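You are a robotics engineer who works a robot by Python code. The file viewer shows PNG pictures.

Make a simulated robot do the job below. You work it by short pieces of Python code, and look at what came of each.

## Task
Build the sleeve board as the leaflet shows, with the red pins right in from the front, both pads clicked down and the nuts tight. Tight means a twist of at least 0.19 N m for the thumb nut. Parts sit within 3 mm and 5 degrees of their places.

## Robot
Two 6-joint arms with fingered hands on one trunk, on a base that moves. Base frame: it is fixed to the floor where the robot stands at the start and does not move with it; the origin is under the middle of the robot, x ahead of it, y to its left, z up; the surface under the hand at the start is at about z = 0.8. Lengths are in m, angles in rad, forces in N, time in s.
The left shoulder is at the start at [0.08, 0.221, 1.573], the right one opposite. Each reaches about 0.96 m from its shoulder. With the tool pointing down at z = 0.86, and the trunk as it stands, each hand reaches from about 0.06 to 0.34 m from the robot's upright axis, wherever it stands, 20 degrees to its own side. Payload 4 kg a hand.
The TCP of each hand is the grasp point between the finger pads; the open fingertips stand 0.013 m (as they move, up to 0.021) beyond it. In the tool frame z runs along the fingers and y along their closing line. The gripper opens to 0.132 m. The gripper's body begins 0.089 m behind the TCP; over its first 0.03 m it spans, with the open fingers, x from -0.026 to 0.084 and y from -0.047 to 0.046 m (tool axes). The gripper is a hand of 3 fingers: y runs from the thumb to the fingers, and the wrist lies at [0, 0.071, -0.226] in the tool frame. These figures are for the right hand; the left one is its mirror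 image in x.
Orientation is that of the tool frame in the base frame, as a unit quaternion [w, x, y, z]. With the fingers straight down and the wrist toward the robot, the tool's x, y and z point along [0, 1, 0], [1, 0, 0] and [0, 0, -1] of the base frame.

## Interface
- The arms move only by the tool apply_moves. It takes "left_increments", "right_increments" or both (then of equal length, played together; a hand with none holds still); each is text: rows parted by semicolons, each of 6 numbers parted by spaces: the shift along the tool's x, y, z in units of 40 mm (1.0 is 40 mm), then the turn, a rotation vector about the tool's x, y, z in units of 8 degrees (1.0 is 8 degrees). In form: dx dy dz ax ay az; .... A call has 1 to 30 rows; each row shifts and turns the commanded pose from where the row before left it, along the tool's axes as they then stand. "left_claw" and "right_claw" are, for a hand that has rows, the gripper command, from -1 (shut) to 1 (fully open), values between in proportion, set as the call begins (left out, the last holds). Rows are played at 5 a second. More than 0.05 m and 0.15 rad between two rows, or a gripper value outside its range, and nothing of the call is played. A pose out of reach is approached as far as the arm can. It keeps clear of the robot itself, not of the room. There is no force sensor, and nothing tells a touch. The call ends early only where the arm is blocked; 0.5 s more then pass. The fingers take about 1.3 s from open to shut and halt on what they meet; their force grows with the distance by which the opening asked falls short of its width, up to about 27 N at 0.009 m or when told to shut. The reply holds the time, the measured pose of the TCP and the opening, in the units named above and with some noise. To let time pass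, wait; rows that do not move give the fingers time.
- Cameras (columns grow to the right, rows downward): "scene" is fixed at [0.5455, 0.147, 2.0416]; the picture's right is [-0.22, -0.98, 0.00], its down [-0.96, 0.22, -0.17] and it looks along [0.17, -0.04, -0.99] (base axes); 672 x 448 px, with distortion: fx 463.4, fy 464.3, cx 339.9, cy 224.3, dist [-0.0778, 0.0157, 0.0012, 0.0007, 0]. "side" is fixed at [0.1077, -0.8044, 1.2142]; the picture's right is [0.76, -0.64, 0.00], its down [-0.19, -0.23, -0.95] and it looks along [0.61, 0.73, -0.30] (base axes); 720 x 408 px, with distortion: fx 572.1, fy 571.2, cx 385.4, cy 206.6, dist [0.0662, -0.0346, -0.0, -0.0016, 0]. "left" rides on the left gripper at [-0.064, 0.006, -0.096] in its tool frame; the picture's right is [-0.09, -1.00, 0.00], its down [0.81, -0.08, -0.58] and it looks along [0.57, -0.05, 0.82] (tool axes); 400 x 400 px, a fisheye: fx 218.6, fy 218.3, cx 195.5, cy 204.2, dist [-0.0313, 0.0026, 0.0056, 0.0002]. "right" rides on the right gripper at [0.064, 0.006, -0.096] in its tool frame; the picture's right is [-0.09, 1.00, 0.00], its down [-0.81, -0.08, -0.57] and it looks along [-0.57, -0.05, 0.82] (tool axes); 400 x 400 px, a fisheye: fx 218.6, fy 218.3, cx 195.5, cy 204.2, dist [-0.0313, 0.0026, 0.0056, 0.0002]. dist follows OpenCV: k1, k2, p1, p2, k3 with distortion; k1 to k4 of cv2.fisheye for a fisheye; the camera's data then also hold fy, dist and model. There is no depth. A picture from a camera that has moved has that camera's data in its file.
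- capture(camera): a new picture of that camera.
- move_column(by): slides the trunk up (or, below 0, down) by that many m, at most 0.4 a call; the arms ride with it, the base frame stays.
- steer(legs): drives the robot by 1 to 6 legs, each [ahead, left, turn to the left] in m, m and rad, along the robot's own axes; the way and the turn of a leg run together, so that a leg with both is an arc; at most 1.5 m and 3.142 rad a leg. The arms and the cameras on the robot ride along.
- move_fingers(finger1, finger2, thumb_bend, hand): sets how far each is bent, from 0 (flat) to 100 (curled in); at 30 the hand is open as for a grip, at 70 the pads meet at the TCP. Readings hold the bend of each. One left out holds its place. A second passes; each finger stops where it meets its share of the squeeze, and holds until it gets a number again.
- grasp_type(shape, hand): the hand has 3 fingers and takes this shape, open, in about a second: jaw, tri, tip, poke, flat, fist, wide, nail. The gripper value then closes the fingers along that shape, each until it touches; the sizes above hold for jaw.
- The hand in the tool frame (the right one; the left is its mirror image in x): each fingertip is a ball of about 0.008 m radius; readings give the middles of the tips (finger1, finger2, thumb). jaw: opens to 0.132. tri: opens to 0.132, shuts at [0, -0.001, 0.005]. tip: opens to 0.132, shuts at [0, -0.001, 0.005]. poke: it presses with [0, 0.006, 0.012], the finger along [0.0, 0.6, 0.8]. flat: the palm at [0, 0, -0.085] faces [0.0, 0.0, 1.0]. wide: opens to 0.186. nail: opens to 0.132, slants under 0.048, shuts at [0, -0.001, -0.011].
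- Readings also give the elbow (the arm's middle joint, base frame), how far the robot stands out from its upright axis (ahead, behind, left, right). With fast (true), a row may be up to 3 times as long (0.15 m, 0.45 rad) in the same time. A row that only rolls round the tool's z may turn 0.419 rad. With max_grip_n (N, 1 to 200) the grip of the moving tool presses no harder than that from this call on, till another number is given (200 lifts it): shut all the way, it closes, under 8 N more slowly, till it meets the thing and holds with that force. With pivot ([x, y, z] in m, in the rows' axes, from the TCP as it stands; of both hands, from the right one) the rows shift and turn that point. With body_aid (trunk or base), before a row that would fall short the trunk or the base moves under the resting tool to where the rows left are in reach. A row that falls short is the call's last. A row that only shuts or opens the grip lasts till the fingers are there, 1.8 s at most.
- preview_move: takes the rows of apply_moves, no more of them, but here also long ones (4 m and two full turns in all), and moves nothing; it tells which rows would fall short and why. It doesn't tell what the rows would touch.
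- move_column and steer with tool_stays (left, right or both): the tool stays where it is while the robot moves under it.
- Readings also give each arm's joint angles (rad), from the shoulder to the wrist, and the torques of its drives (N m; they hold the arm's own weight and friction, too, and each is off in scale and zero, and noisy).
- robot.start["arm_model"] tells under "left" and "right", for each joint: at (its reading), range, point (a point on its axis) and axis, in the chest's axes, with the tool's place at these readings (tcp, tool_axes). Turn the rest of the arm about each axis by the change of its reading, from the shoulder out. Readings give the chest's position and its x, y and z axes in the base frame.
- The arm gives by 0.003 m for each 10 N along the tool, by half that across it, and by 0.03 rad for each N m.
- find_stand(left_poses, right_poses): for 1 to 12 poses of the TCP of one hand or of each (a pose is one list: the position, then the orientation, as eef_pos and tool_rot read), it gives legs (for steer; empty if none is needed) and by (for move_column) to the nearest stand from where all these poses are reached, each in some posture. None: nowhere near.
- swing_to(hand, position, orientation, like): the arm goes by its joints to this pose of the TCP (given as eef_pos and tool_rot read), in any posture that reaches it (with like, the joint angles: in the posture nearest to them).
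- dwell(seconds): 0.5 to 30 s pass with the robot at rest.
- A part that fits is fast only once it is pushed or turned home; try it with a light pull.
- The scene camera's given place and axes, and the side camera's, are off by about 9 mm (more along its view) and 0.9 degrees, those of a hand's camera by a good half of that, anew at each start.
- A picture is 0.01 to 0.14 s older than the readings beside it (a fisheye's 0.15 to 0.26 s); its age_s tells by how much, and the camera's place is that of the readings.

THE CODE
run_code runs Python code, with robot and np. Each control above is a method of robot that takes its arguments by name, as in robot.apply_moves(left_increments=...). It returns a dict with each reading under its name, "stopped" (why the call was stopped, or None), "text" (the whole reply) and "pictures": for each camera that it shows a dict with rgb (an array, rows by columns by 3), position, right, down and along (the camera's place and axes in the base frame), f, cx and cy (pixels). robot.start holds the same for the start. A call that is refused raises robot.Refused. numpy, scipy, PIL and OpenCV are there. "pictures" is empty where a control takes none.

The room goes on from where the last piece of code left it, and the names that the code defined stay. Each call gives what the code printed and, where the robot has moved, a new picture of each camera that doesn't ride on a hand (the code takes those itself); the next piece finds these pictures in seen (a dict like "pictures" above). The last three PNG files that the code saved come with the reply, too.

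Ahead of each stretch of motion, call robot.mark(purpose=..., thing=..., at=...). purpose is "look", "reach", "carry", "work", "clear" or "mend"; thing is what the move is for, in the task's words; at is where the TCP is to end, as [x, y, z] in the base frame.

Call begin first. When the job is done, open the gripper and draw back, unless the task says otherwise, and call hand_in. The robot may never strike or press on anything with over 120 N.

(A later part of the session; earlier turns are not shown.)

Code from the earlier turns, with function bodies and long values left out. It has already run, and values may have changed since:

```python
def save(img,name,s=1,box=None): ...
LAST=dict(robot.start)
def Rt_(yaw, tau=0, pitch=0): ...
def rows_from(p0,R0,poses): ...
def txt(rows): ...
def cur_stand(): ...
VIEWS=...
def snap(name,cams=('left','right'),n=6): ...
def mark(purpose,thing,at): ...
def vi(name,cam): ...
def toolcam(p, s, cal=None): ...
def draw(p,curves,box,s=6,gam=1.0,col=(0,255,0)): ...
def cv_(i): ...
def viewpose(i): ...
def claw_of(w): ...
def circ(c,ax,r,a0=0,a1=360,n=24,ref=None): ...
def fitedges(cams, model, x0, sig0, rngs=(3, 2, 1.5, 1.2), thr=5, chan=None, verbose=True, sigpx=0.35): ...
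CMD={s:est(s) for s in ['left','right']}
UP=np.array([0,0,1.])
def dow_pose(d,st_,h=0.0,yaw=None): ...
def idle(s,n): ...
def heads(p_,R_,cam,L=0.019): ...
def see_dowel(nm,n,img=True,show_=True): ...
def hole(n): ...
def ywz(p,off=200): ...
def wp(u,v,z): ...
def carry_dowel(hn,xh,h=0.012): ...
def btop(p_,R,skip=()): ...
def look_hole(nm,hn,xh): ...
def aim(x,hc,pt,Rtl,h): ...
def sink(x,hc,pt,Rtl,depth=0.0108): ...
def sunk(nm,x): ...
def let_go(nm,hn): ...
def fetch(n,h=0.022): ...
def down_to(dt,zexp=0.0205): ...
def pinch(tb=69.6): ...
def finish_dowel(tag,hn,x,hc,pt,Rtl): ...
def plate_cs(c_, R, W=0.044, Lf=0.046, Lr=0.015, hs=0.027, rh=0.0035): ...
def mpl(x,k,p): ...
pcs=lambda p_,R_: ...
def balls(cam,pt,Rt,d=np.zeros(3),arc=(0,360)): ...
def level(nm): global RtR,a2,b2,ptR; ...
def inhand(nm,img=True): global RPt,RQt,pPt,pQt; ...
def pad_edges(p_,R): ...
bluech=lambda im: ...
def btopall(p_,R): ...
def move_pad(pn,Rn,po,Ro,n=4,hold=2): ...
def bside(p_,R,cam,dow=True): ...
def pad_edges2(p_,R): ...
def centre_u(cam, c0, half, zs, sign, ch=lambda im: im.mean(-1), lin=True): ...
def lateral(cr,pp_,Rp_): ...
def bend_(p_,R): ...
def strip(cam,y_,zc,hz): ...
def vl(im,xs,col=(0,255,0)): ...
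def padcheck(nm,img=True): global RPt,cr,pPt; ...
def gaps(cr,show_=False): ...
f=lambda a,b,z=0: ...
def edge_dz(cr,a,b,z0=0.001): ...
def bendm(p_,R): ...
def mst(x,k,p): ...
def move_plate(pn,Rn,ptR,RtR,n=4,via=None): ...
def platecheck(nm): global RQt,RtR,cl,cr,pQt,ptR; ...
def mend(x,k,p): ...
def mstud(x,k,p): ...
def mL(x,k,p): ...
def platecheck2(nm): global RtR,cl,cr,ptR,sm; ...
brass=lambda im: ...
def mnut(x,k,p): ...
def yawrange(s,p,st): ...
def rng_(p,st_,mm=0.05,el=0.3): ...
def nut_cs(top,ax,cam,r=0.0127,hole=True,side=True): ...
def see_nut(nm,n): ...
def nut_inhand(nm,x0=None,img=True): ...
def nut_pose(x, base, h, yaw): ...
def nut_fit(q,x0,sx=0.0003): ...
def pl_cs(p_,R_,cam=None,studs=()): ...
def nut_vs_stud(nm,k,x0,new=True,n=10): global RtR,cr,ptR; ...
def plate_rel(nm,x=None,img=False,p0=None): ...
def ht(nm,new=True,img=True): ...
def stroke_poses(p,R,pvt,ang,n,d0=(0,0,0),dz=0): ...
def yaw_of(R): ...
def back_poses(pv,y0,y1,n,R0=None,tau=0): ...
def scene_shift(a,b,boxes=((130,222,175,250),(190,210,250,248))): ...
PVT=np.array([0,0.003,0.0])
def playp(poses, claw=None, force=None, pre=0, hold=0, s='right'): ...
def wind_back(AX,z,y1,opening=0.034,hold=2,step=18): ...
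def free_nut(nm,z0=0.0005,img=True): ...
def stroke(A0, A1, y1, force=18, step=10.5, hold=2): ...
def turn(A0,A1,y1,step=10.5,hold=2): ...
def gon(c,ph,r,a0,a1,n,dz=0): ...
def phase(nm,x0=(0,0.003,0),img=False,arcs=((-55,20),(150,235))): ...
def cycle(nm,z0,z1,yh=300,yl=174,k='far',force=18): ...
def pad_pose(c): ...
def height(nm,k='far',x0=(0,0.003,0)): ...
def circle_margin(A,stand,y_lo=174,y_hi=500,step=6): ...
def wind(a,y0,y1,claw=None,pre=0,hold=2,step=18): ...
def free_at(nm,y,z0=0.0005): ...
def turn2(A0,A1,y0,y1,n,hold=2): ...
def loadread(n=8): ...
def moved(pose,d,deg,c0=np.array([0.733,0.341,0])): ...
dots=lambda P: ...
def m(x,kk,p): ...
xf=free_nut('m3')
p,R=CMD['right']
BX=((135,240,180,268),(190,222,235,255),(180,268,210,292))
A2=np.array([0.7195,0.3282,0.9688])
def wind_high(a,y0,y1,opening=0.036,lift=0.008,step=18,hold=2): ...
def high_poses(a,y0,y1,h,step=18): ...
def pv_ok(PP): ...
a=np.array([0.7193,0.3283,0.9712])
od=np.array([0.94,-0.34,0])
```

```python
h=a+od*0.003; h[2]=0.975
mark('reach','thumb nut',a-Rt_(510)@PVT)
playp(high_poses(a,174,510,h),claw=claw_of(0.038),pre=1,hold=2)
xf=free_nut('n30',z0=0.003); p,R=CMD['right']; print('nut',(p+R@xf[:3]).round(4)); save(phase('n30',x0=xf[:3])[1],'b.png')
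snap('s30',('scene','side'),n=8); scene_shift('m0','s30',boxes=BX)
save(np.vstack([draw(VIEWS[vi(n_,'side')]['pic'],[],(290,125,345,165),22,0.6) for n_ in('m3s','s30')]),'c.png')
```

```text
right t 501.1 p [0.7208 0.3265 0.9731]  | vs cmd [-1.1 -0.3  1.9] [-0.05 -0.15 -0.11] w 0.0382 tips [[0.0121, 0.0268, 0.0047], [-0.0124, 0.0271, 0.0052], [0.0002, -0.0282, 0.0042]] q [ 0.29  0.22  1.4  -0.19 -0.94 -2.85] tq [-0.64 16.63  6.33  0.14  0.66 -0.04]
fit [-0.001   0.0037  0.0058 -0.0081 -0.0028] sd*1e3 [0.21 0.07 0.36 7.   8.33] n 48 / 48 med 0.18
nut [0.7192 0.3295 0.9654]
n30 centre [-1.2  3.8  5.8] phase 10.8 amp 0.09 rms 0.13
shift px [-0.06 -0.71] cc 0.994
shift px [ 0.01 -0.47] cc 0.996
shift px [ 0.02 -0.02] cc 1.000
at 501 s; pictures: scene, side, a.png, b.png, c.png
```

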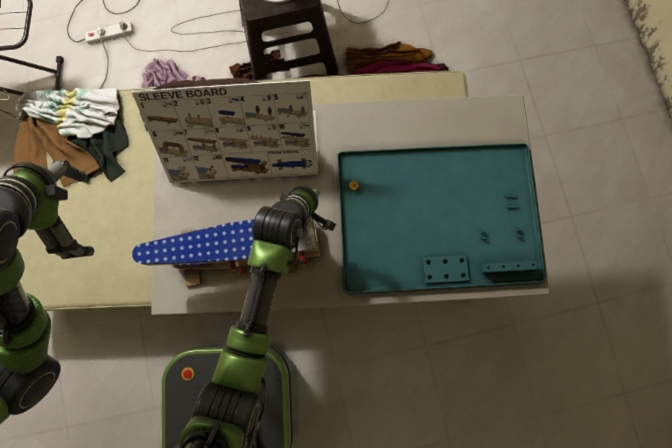

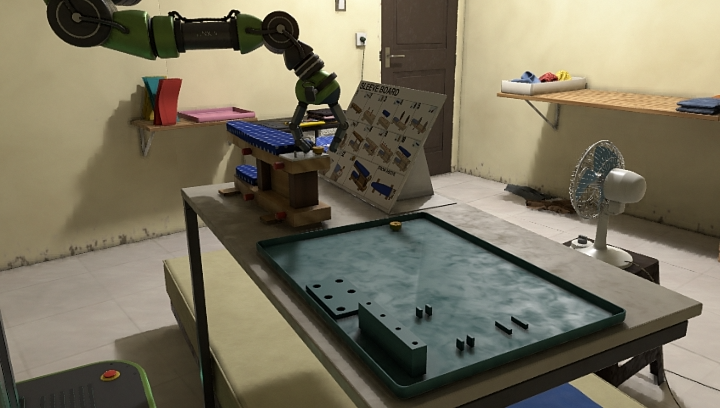

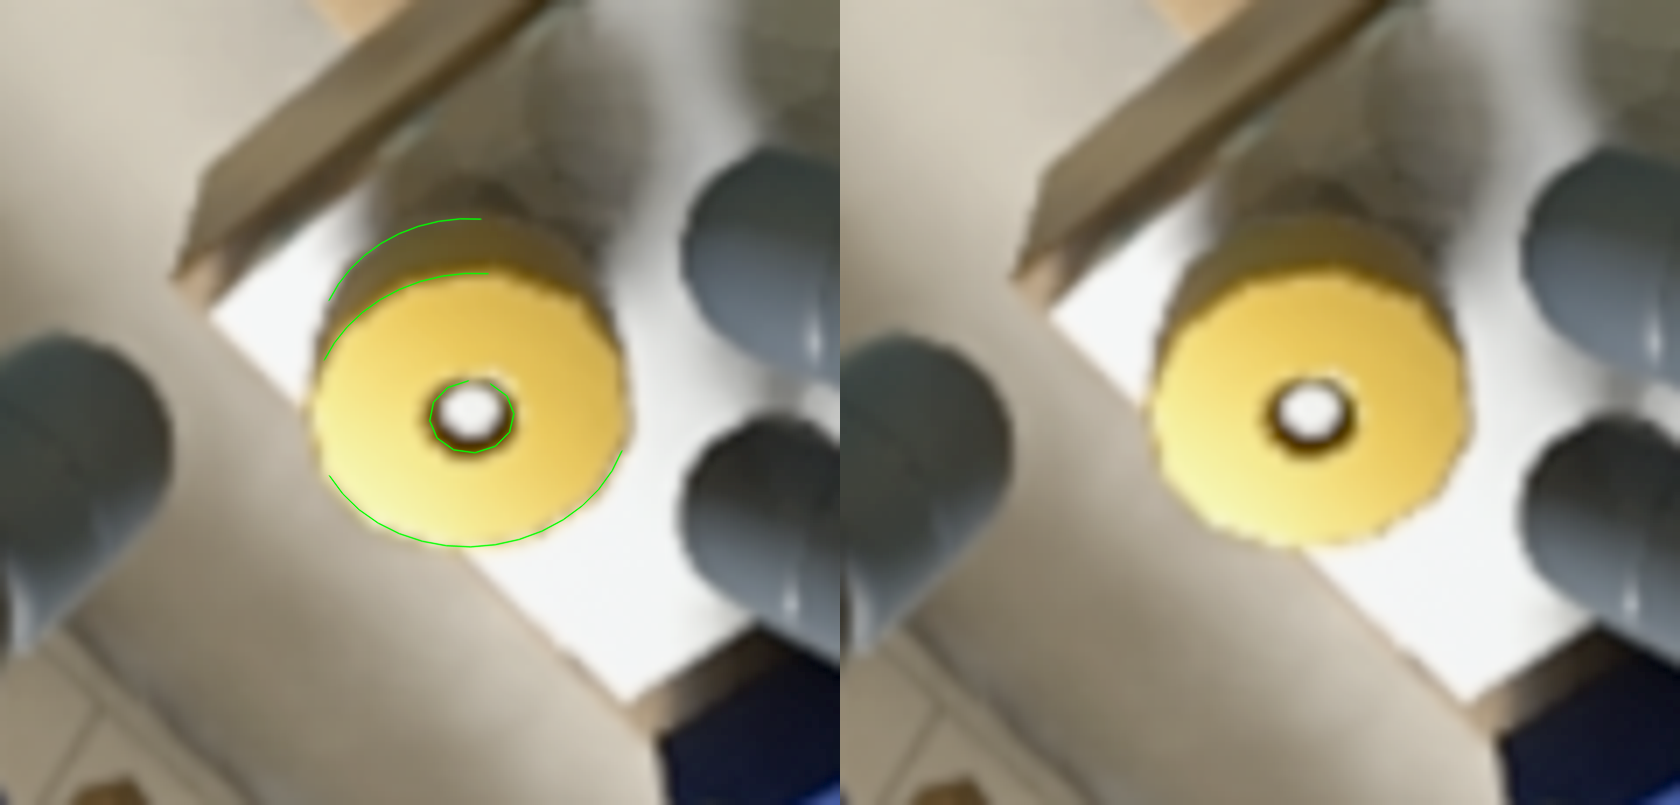

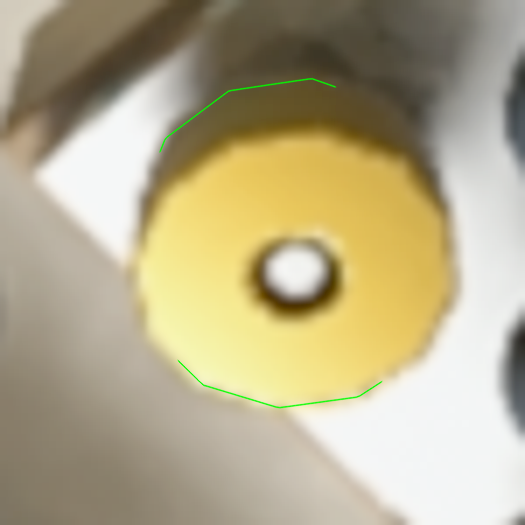

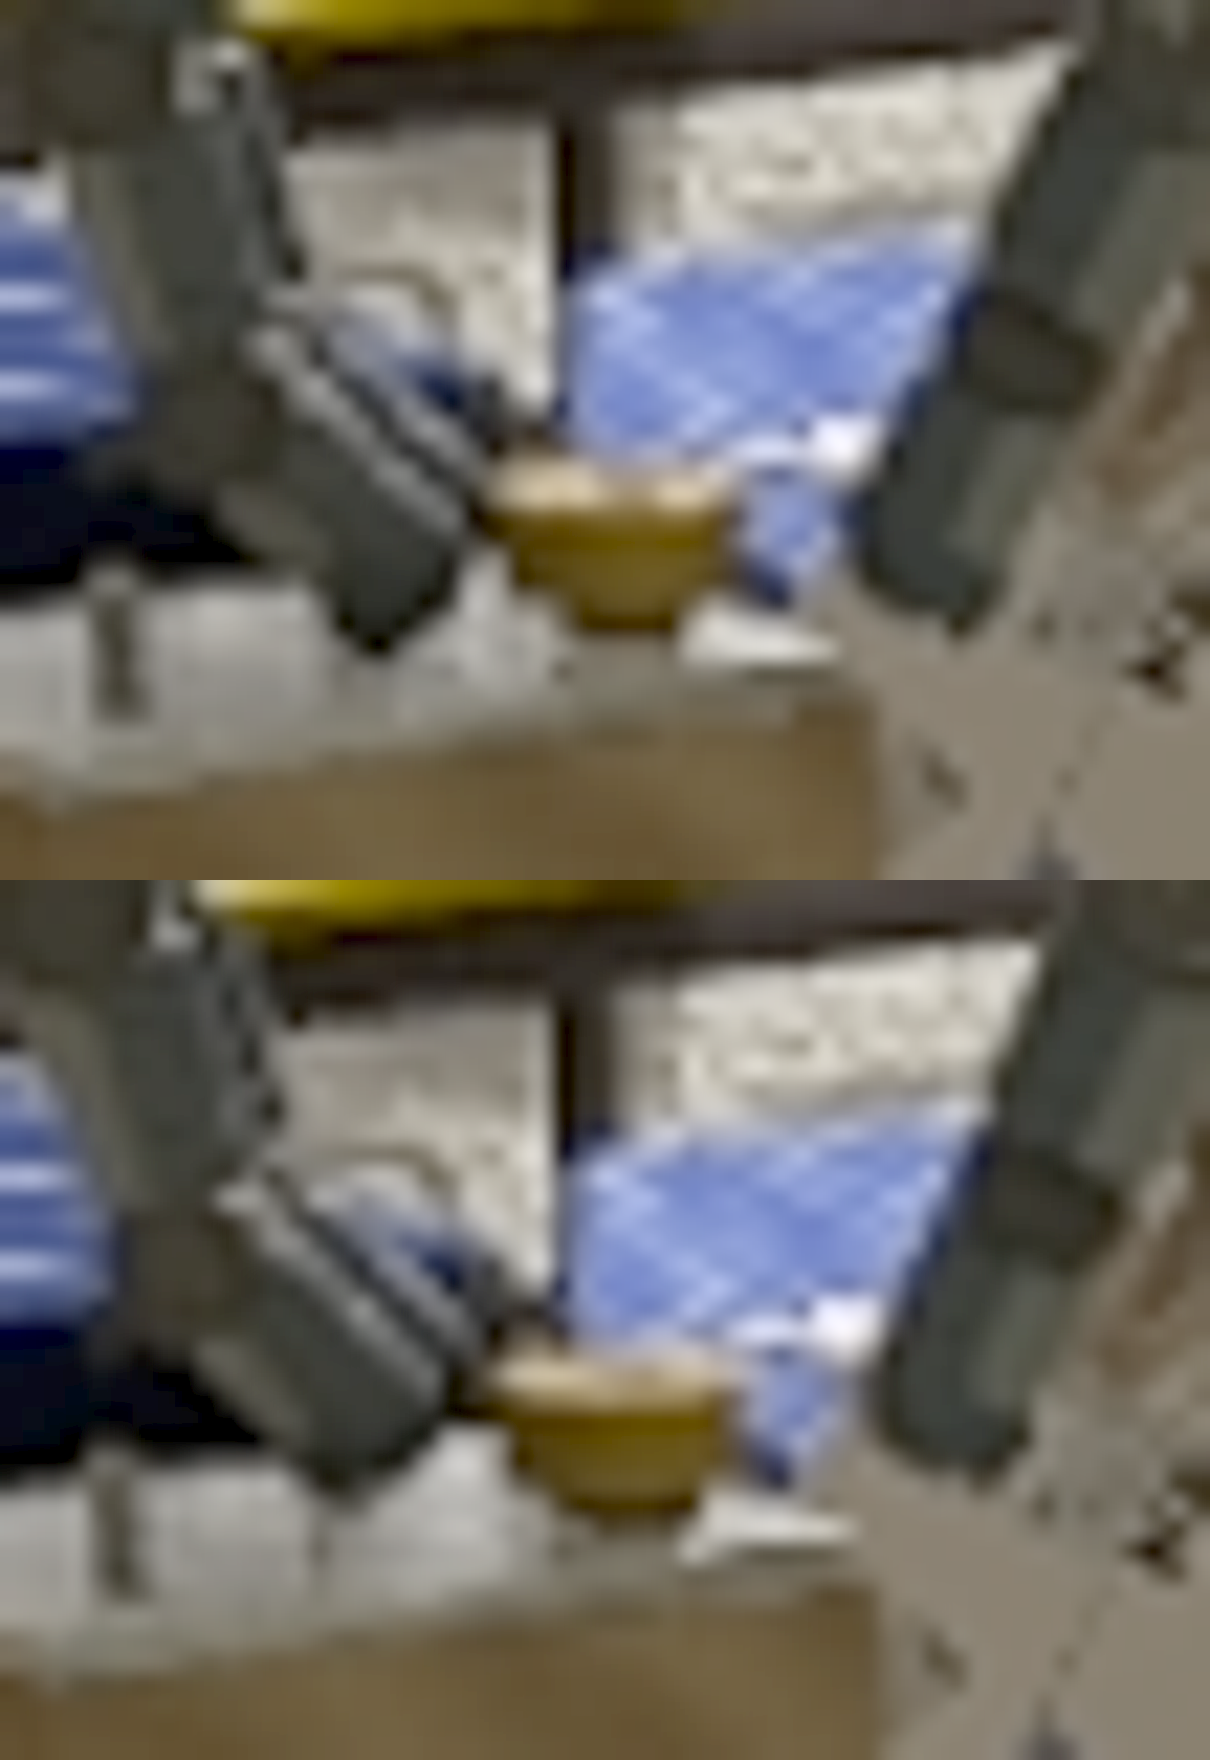

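```python
A0=np.array([0.7188,0.3287,0.9682])
playp([(A0,Rt_(510))],claw=claw_of(0.030),hold=2)
xf=free_nut('n31',z0=0.002); p,R=CMD['right']; print('nut',(p+R@xf[:3]).round(4))
```

```text
right t 502.0 p [0.7205 0.3276 0.9699]  | vs cmd [-0.9  0.4  1.7] [-0.07 -0.12 -0.04] w 0.0295 tips [[0.0112, 0.022, 0.0051], [-0.0124, 0.0219, 0.0055], [0.0003, -0.0234, 0.0039]] q [ 0.29  0.22  1.4  -0.19 -0.93 -2.85] tq [-0.38 15.93  6.34  0.38  0.31 -0.11]
fit [-0.0009  0.0025  0.0019 -0.0075  0.0059] sd*1e3 [0.21 0.07 0.36 6.93 8.56] n 46 / 48 med 0.25
nut [0.7197 0.3292 0.9663]
at 502 s; pictures: scene, side, a.png
```

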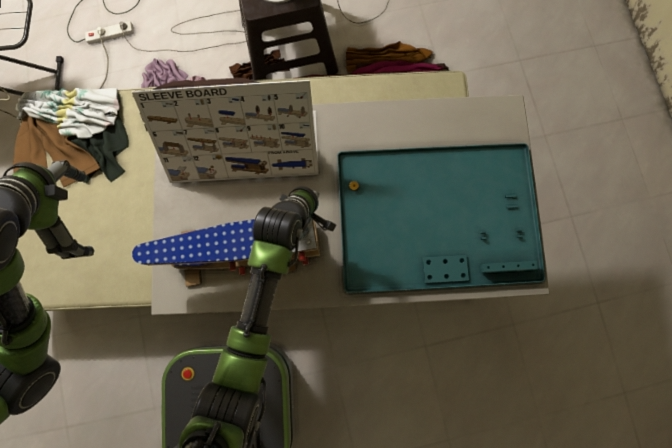

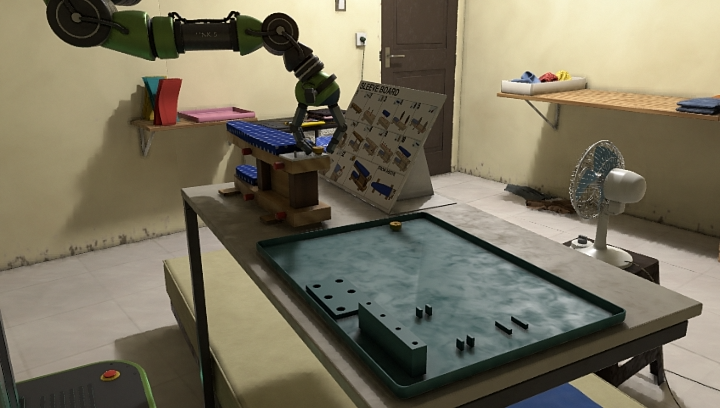

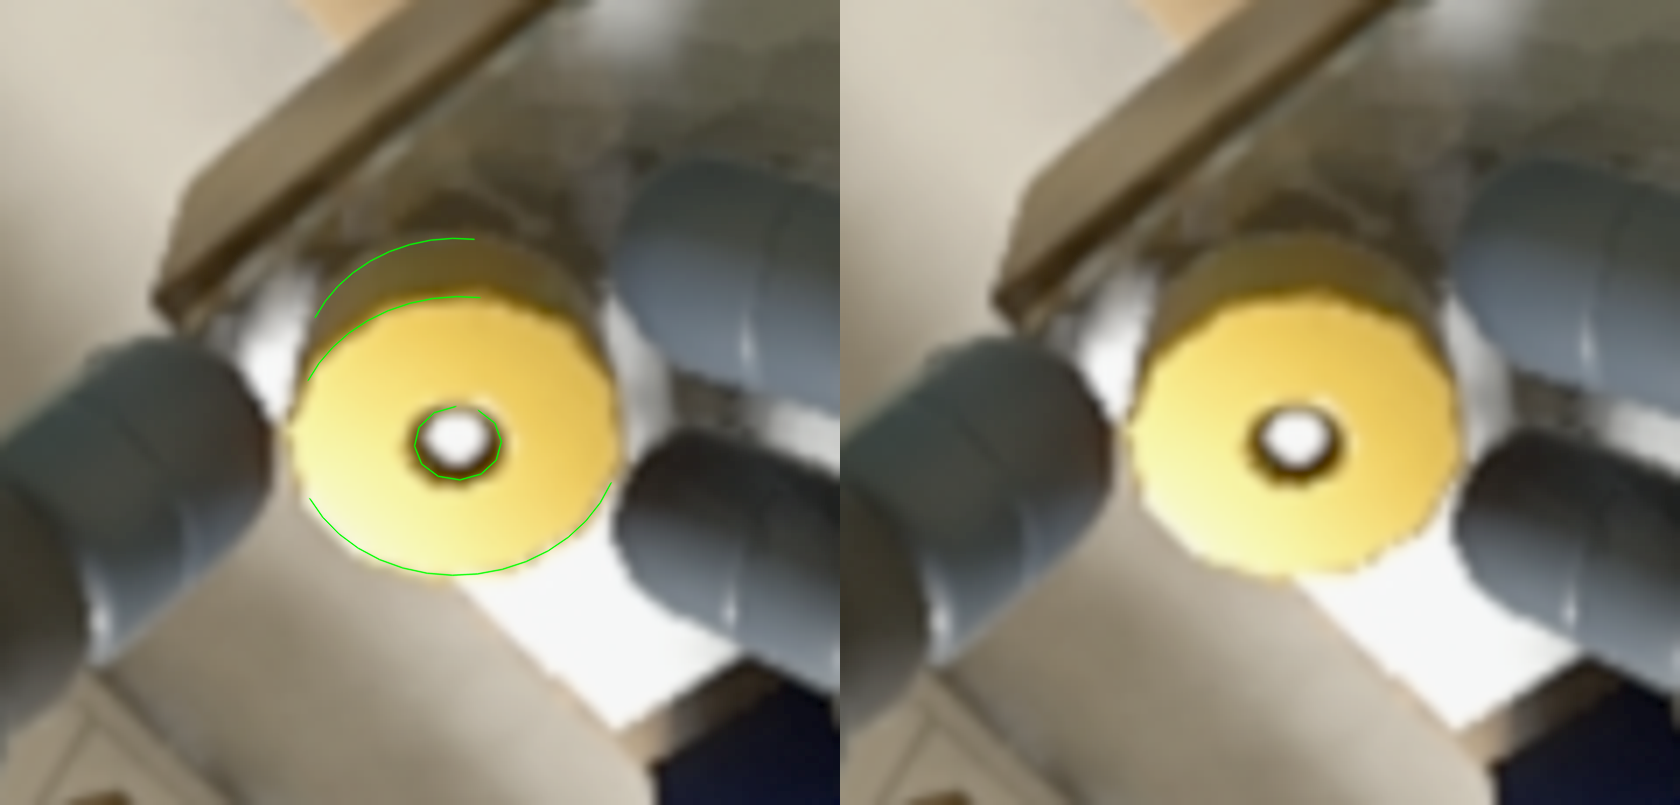

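```python
A0=np.array([0.7191,0.3285,0.9680]); A1=np.array([0.7194,0.3286,0.9672])
mark('work','thumb nut',A1-Rt_(370)@PVT)
playp([(A0,Rt_(510))],claw=claw_of(0.006),force=18,hold=2)
snap('n32a',('right',),n=6)
turn2(A0,A1,510,370,13,hold=1)
snap('n32b',('right',),n=8)
save(np.hstack([phase('n32'+e)[1] for e in 'ab']),'b.png')
snap('s32',('scene',),n=8); scene_shift('m0','s32',boxes=BX)
```

```text
right t 503.1 p [0.721  0.3276 0.9691]  | vs cmd [-0.7  0.6  1.1] [ 0.02  0.14 -0.14] w 0.0199 tips [[0.0108, 0.0163, 0.004], [-0.0124, 0.0157, 0.0039], [0.0002, -0.0158, 0.0034]] q [ 0.29  0.22  1.39 -0.18 -0.93 -2.85] tq [-0.48 17.02  6.72  0.03  0.55 -0.09]
right t 506.4 p [0.7156 0.3288 0.9679]  | vs cmd [-0.8  0.7  0.7] [-0.25 -0.17 -0.01] w 0.0172 tips [[0.0118, 0.0119, 0.0031], [-0.0119, 0.0121, 0.0044], [-0.0002, -0.0129, 0.002]] q [ 0.26  0.66  0.69 -0.3  -1.98 -0.47] tq [ 0.12 21.13  3.77  0.39 -0.59 -0.2 ]
n32a centre [-0.6  2.8  0.1] phase 10.2 amp 0.10 rms 0.11
n32b centre [-1.4  2.6 -0.2] phase 23.5 amp 0.17 rms 0.13
shift px [-0.35 -0.87] cc 0.993
shift px [-0.33 -0.44] cc 0.994
shift px [ 0.01 -0.05] cc 0.999
at 506 s; pictures: scene, side, b.png
```

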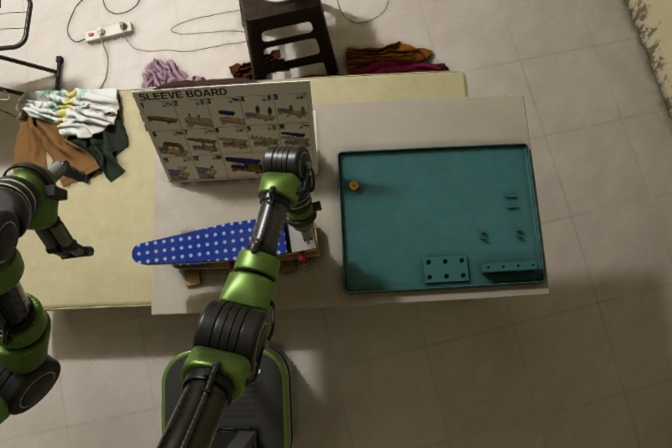

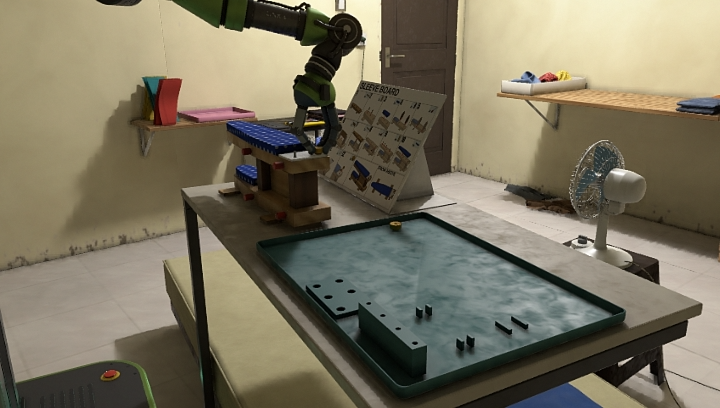

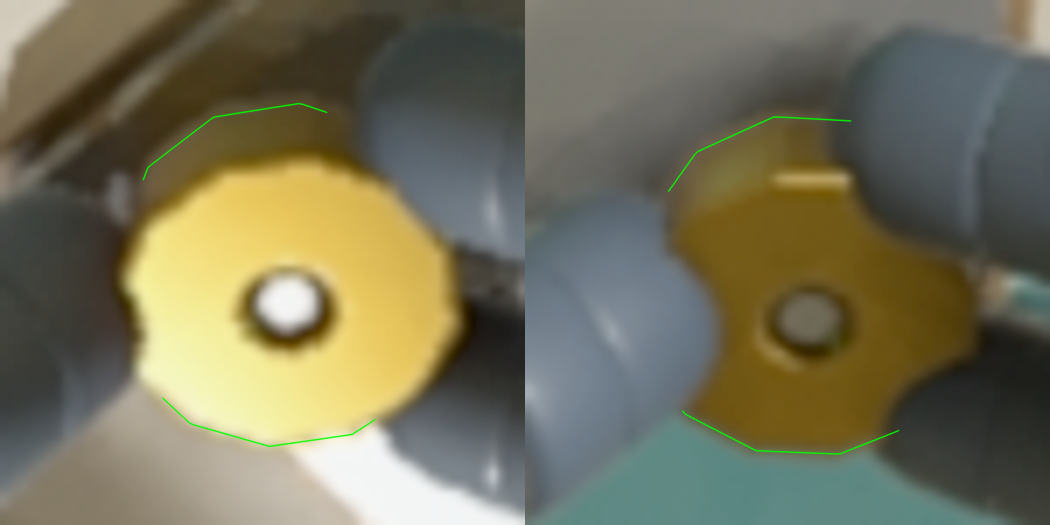

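```python
snap('n33',('right','side'),n=12)
save(np.vstack([draw(VIEWS[vi(n_,'side')]['pic'],[],(285,125,345,170),20,0.6) for n_ in('s30','n33')]),'a.png')
q=toolcam(VIEWS[vi('n33','right')]['pic'],'right')
def m(x,k,p): return [gon(x[:3],x[3],0.0124,-55,10,20,0.0092),gon(x[:3],x[3],0.0124,150,225,20,0.0005),gon(x[:3],x[3],0.0124,80,105,8,0.0005),circ(x[:3],[0,0,1],0.0033,0,330,12,ref=[1,0,0])]
x=fitedges([q],m,[-0.0014,0.0026,0.0,23.5],[0.003,0.003,0.004,3],thr=2,rngs=(3,2,1.5,1.2),chan=brass)
balls=[circ(t,np.array(t)-q['position'],0.008) for t in LAST['right_fingertips']]
save(np.hstack([draw(q,m(x,0,q)+balls,(140,130,260,245),7,0.6),draw(q,[],(140,130,260,245),7,0.6)]),'b.png')
print(LAST['right_bend'],LAST['right_fingertips'])
```

```text
fit [-0.0003  0.0026 -0.0019 23.9915] sd*1e3 [   0.14    0.05    0.23 1051.08] n 58 / 60 med 0.11
[68.0, 68.0, 65.0] [[0.0118, 0.0119, 0.0031], [-0.0119, 0.0121, 0.0044], [-0.0002, -0.0129, 0.002]]
at 506 s; pictures: a.png, b.png
```

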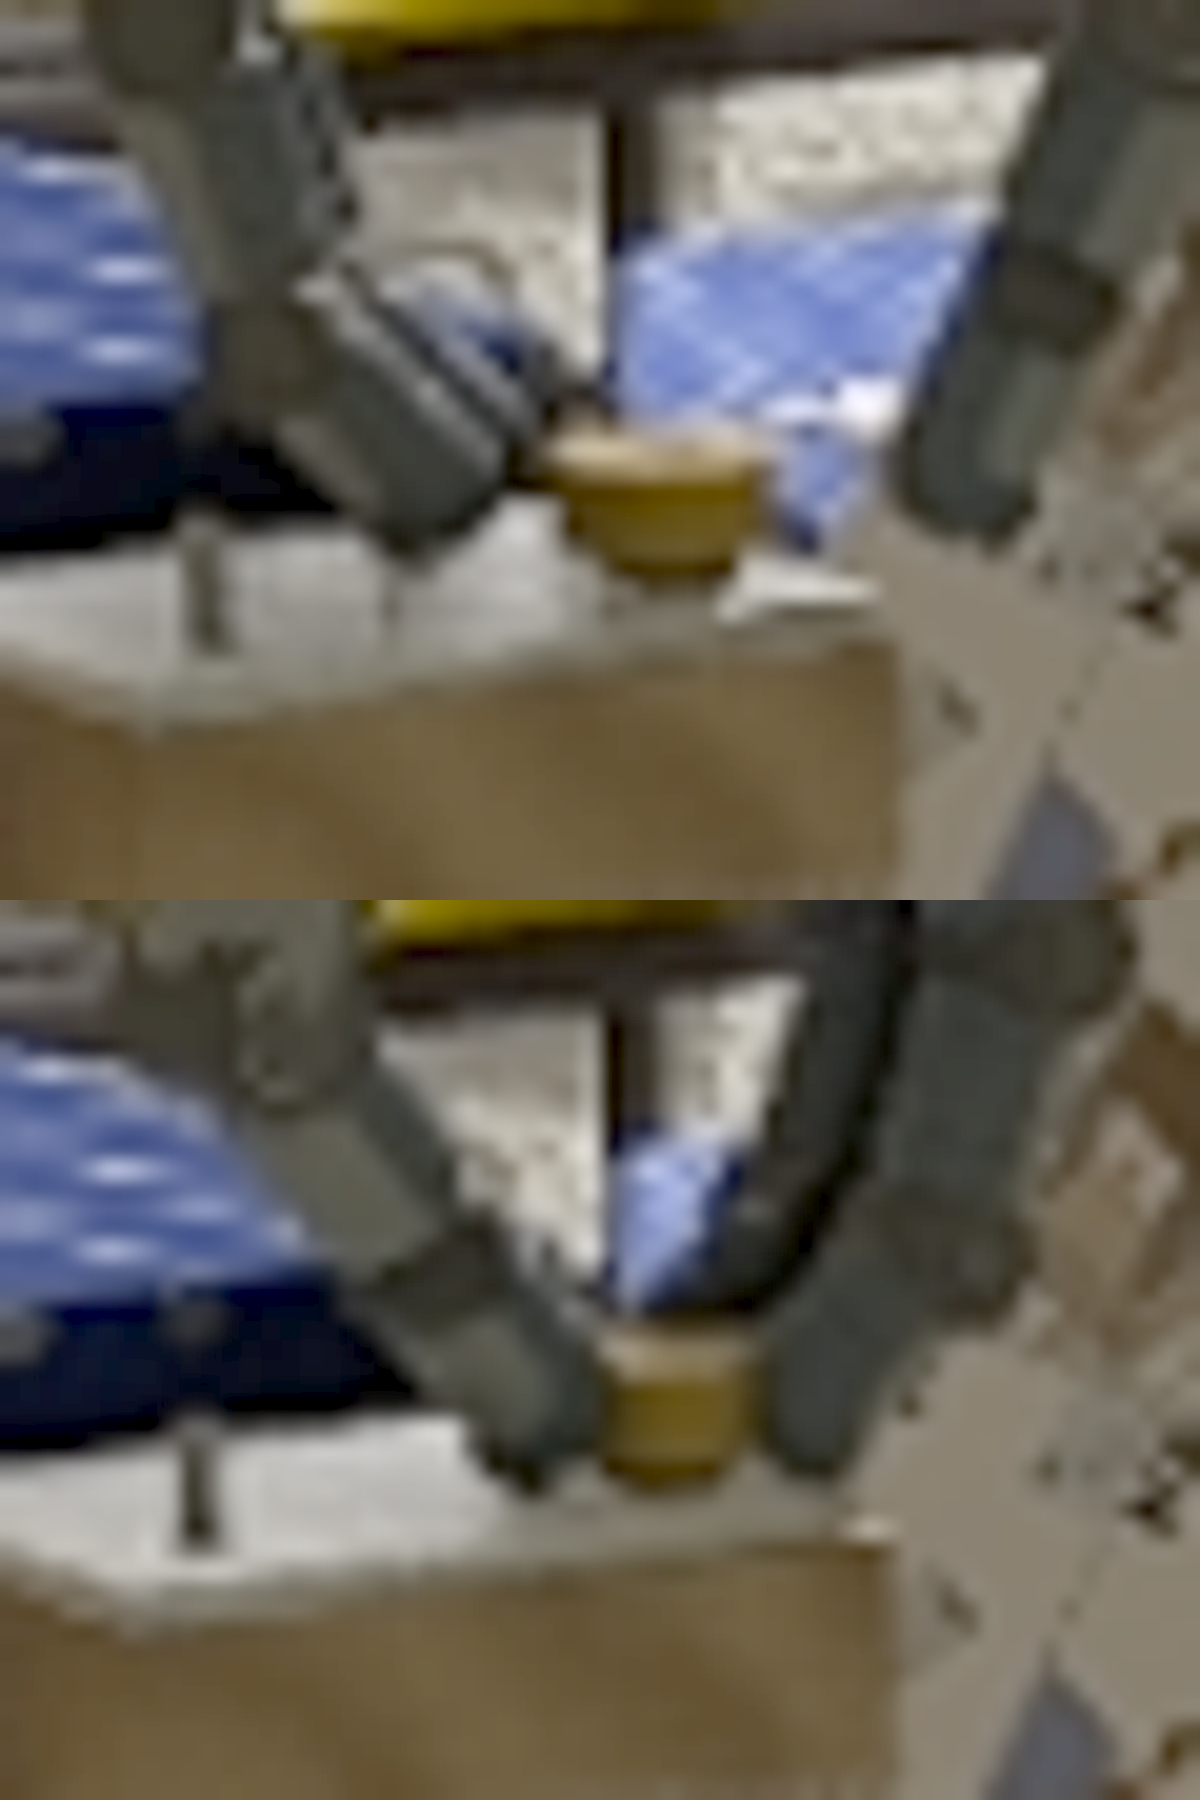

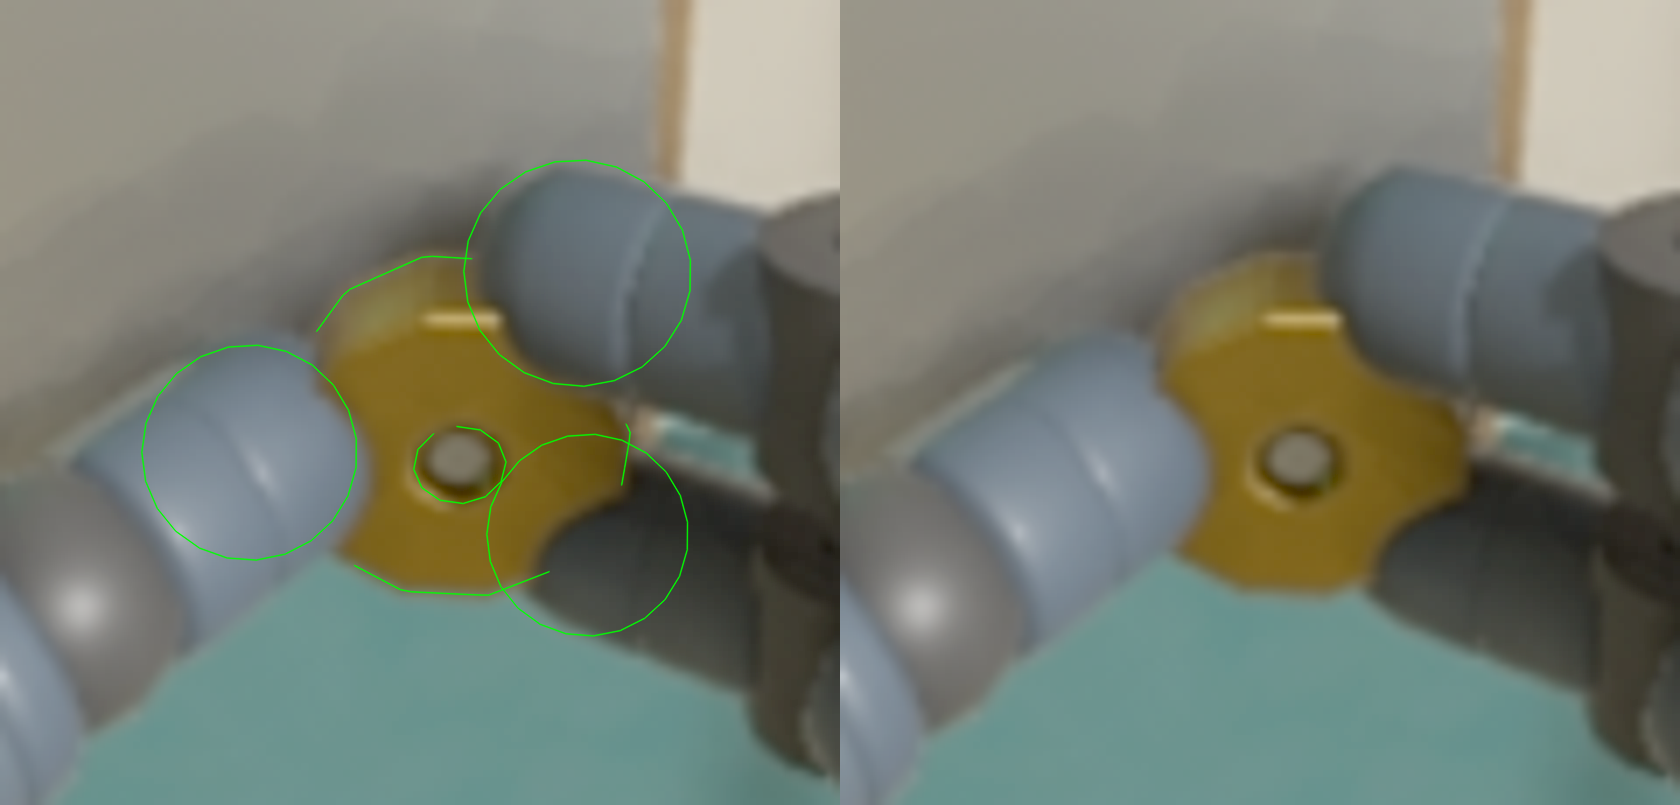

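```python
def gfit(nm,ph0=None,x0=(-0.0005,0.003,0.0),arcs=((-55,10),(150,225))):
    q=toolcam(VIEWS[vi(nm,'right')]['pic'],'right')
    def m(x,k,p): return [gon(x[:3],x[3],0.0124,*arcs[0],20,0.0092),gon(x[:3],x[3],0.0124,*arcs[1],20,0.0005),gon(x[:3],x[3],0.0124,80,105,8,0.0005),circ(x[:3],[0,0,1],0.0033,0,330,12,ref=[1,0,0])]
    if ph0 is None: ph0=phase(nm,x0=x0,arcs=arcs)[0]
    x=fitedges([q],m,np.r_[x0,ph0],[0.003,0.003,0.004,5],thr=2,rngs=(3,2,1.5,1.2),chan=brass,verbose=False)
    print(nm,'gon',(x[:3]*1000).round(1),'phase %.1f'%x[3])
    return draw(q,m(x,0,q),(160,145,245,230),6,0.6)
mark('work','thumb nut',CMD['right'][0])
playp([],claw=claw_of(0.027),hold=2); snap('n34',('right',),n=8)
playp([],claw=-1,force=200,hold=3); snap('n35',('right',),n=8)
save(np.hstack([gfit(n_) for n_ in('n33','n34','n35')]),'a.png'); print(LAST['right_bend'])
```

```text
right t 508.1 p [0.7152 0.3287 0.9682]  | vs cmd [-1.2  0.6  1. ] [-0.14 -0.11 -0.03] w 0.0261 tips [[0.012, 0.0173, 0.0043], [-0.0122, 0.0167, 0.0035], [0.0011, -0.0187, 0.0023]] q [ 0.26  0.66  0.69 -0.3  -1.98 -0.47] tq [-0.34 21.35  4.55  0.32 -0.17 -0.08]
right t 509.2 p [0.7155 0.3288 0.9686]  | vs cmd [-0.9  0.7  1.4] [-0.12 -0.14 -0.01] w 0.0172 tips [[0.0124, 0.0138, 0.0029], [-0.0123, 0.013, 0.0038], [0.0005, -0.0136, 0.0015]] q [ 0.26  0.66  0.69 -0.3  -1.98 -0.47] tq [-0.11 20.47  4.77  0.33 -0.21 -0.09]
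n33 centre [-1.5  2.6  0. ] phase 22.5 amp 0.14 rms 0.14
n33 gon [-0.3  2.6 -1.9] phase 23.9
n34 centre [-1.5  3.4 -0.1] phase 23.4 amp 0.20 rms 0.04
n34 gon [-0.2  3.5 -2. ] phase 23.4
n35 centre [-1.4  3.1  0.9] phase 21.5 amp 0.12 rms 0.12
n35 gon [-0.3  3.  -0.8] phase 23.4
[67.0, 67.0, 65.0]
at 509 s; pictures: scene, side, a.png
```

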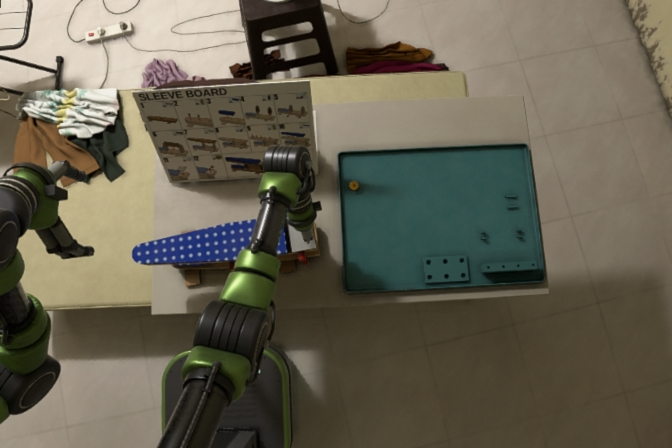

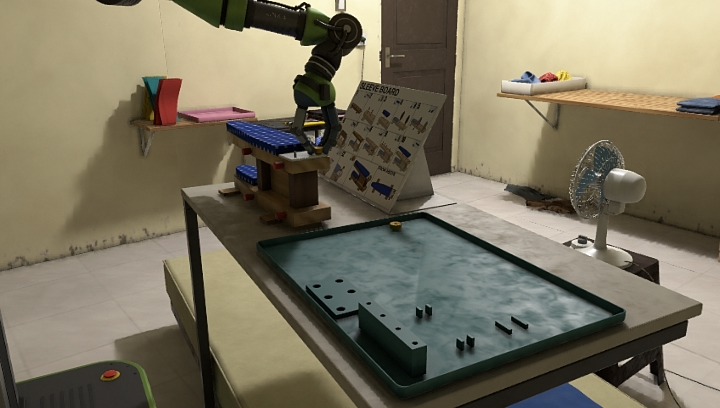

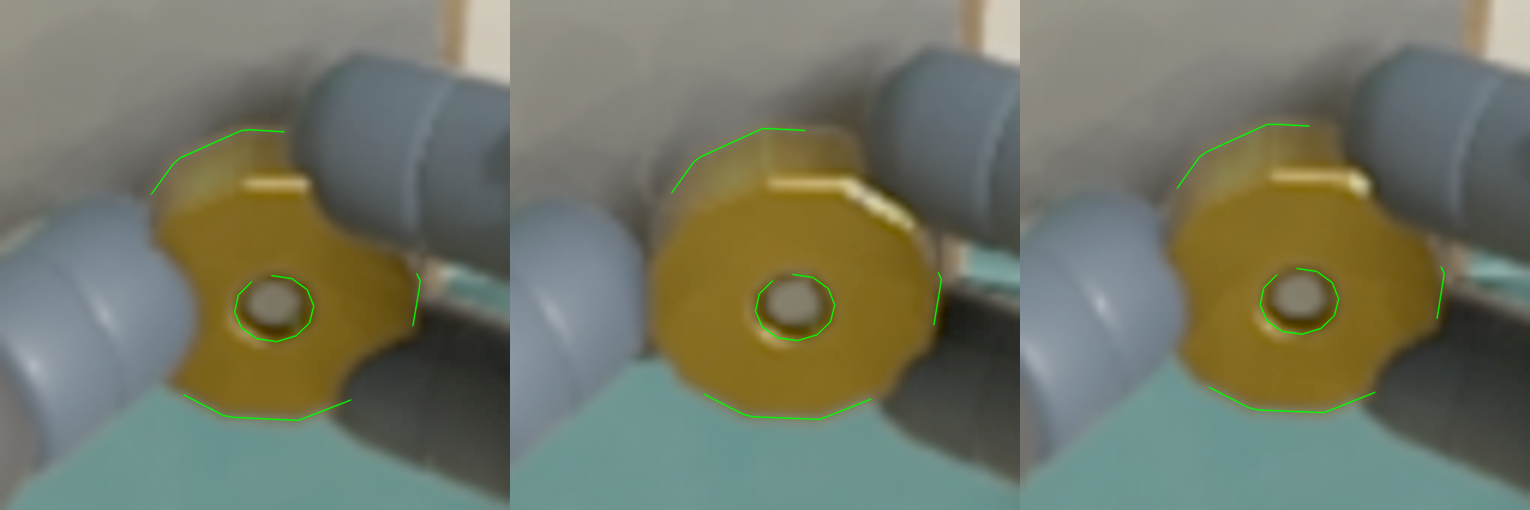

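```python
p,R=CMD['right']; Ac=p+R@PVT
mark('work','thumb nut',Ac-Rt_(350)@PVT)
turn2(Ac,Ac,370,350,4,hold=0); snap('n36',('right',),n=8)
save(np.hstack([gfit(n_) for n_ in('n35','n36')]),'a.png'); print(LAST['right_bend'])
snap('s36',('scene',),n=8); scene_shift('m0','s36',boxes=BX)
```

```text
right t 510.5 p [0.7152 0.3292 0.9677]  | vs cmd [-1.3  0.1  0.5] [-0.12 -0.2   0.29] w 0.0165 tips [[0.0119, 0.0117, 0.0038], [-0.0122, 0.0124, 0.0039], [-0.0006, -0.0128, 0.0011]] q [ 0.3   0.7   0.62 -0.1  -2.01 -0.14] tq [ 0.54 22.14  5.1   0.25 -0.24  0.04]
n35 centre [-1.4  3.1  0.9] phase 21.5 amp 0.12 rms 0.12
n35 gon [-0.3  3.  -0.8] phase 23.4
n36 centre [-1.3  3.5 -0.1] phase 19.9 amp 0.19 rms 0.10
n36 gon [-0.3  3.3 -1.7] phase 20.7
[69.0, 68.0, 66.0]
shift px [-0.31 -0.73] cc 0.993
shift px [-0.27 -0.43] cc 0.995
shift px [ 0.01 -0.02] cc 0.999
at 510 s; pictures: scene, side, a.png
```

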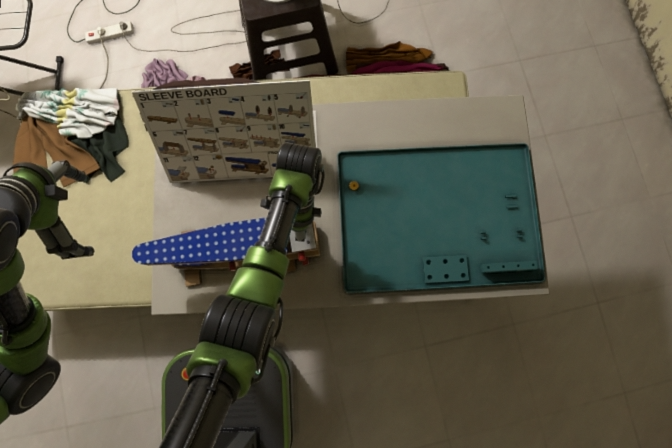

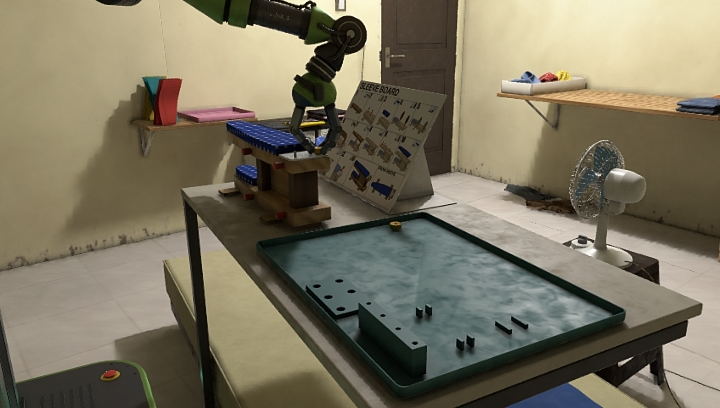

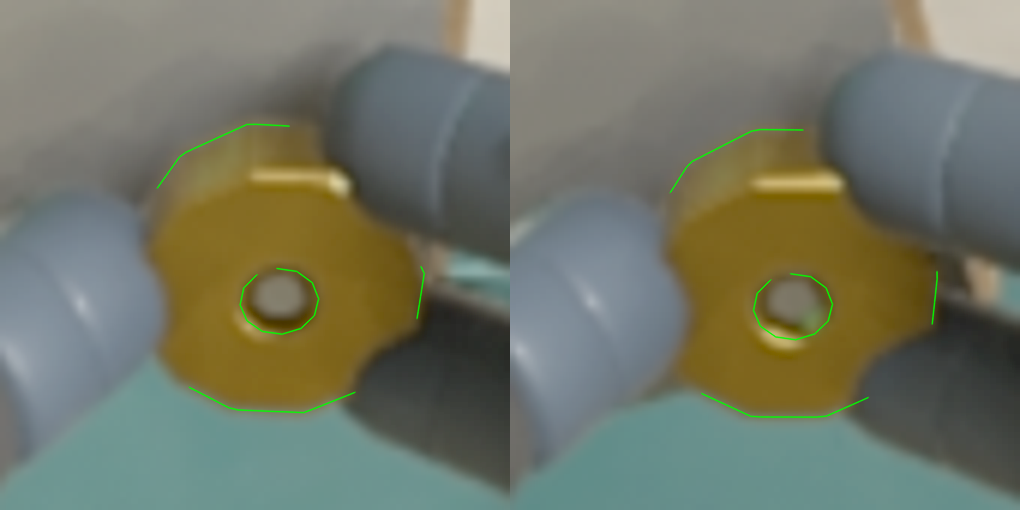

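```python
mark('work','thumb nut',Ac-Rt_(330)@PVT)
turn2(Ac,Ac,350,330,4,hold=0); snap('n37',('right',),n=8)
save(np.hstack([gfit(n_) for n_ in('n36','n37')]),'a.png'); print(LAST['right_bend'])
snap('s37',('scene',),n=8); scene_shift('m0','s37',boxes=BX)
```

```text
right t 511.8 p [0.7158 0.3304 0.9682]  | vs cmd [-1.   0.3  1. ] [-0.15 -0.01  0.28] w 0.0161 tips [[0.0121, 0.0094, 0.003], [-0.0117, 0.0107, 0.0042], [-0.0001, -0.011, 0.0008]] q [ 0.34  0.7   0.61  0.12 -2.    0.19] tq [ 0.39 22.78  5.03  0.54  0.1  -0.06]
n36 centre [-1.3  3.5 -0.1] phase 19.9 amp 0.19 rms 0.10
n36 gon [-0.3  3.3 -1.7] phase 20.7
n37 centre [-1.4  3.5 -0.4] phase 17.5 amp 0.16 rms 0.07
n37 gon [-0.3  3.4 -2.1] phase 18.9
[70.0, 69.0, 66.0]
shift px [-0.33 -0.77] cc 0.993
shift px [-0.3  -0.44] cc 0.995
shift px [ 0.02 -0.03] cc 0.999
at 512 s; pictures: scene, side, a.png
```

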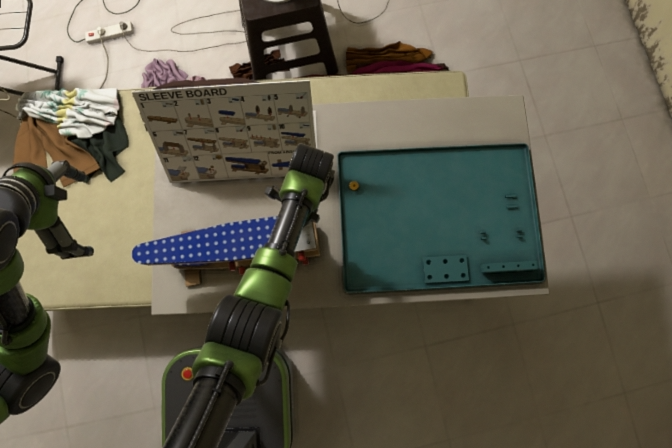

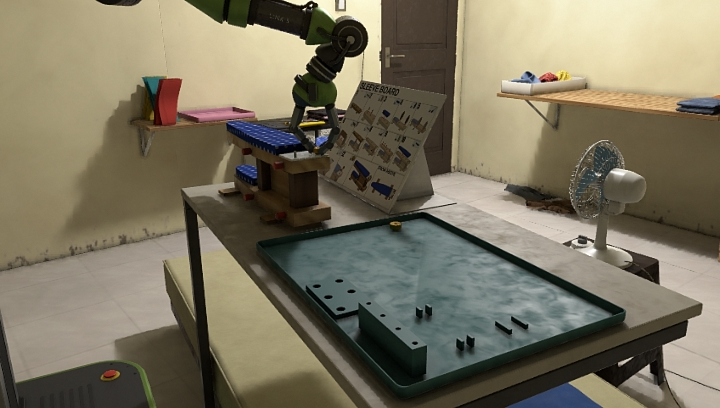

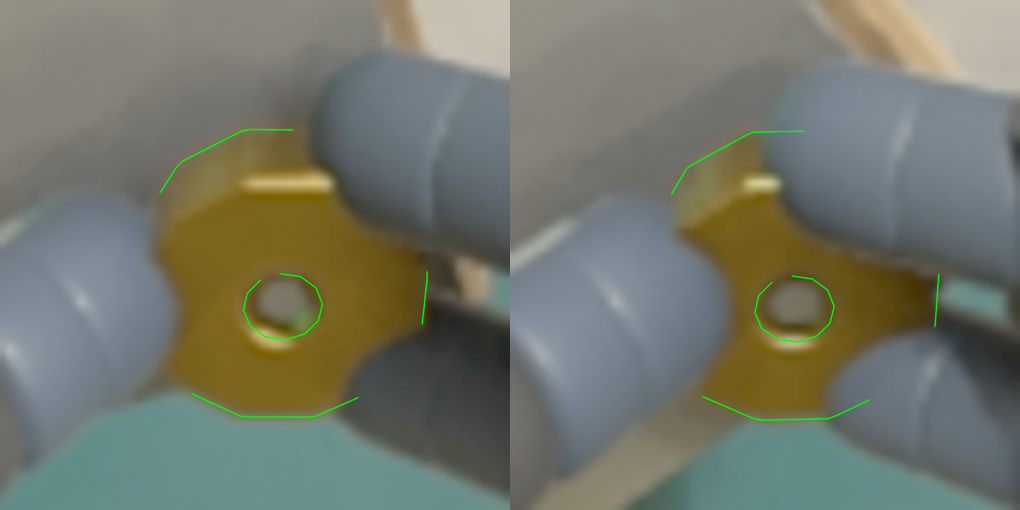

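```python
snap('n37s',('side','left'),n=12)
cS=cv_(vi('n37s','side')); pt,Rtl=viewpose(vi('n37','right'))
balls=[circ(pt+Rtl@np.array(t),pt-cS['position'],0.008) for t in LAST['right_fingertips']]
save(np.vstack([draw(cS,b_,(285,120,345,165),20,0.55) for b_ in([],balls)]),'a.png')
q=toolcam(VIEWS[vi('n37','right')]['pic'],'right'); q2=toolcam(VIEWS[vi('n27b','right')]['pic'],'right')
B=lambda q,T_:[circ(t,np.array(t)-q['position'],0.008) for t in T_]
save(np.hstack([draw(q2,B(q2,VIEWS[vi('n27b','right')]['read']['right_fingertips']),(90,110,310,290),4,0.6),draw(q,B(q,LAST['right_fingertips']),(90,110,310,290),4,0.6)]),'b.png')
```

```text
at 512 s; pictures: a.png, b.png
```

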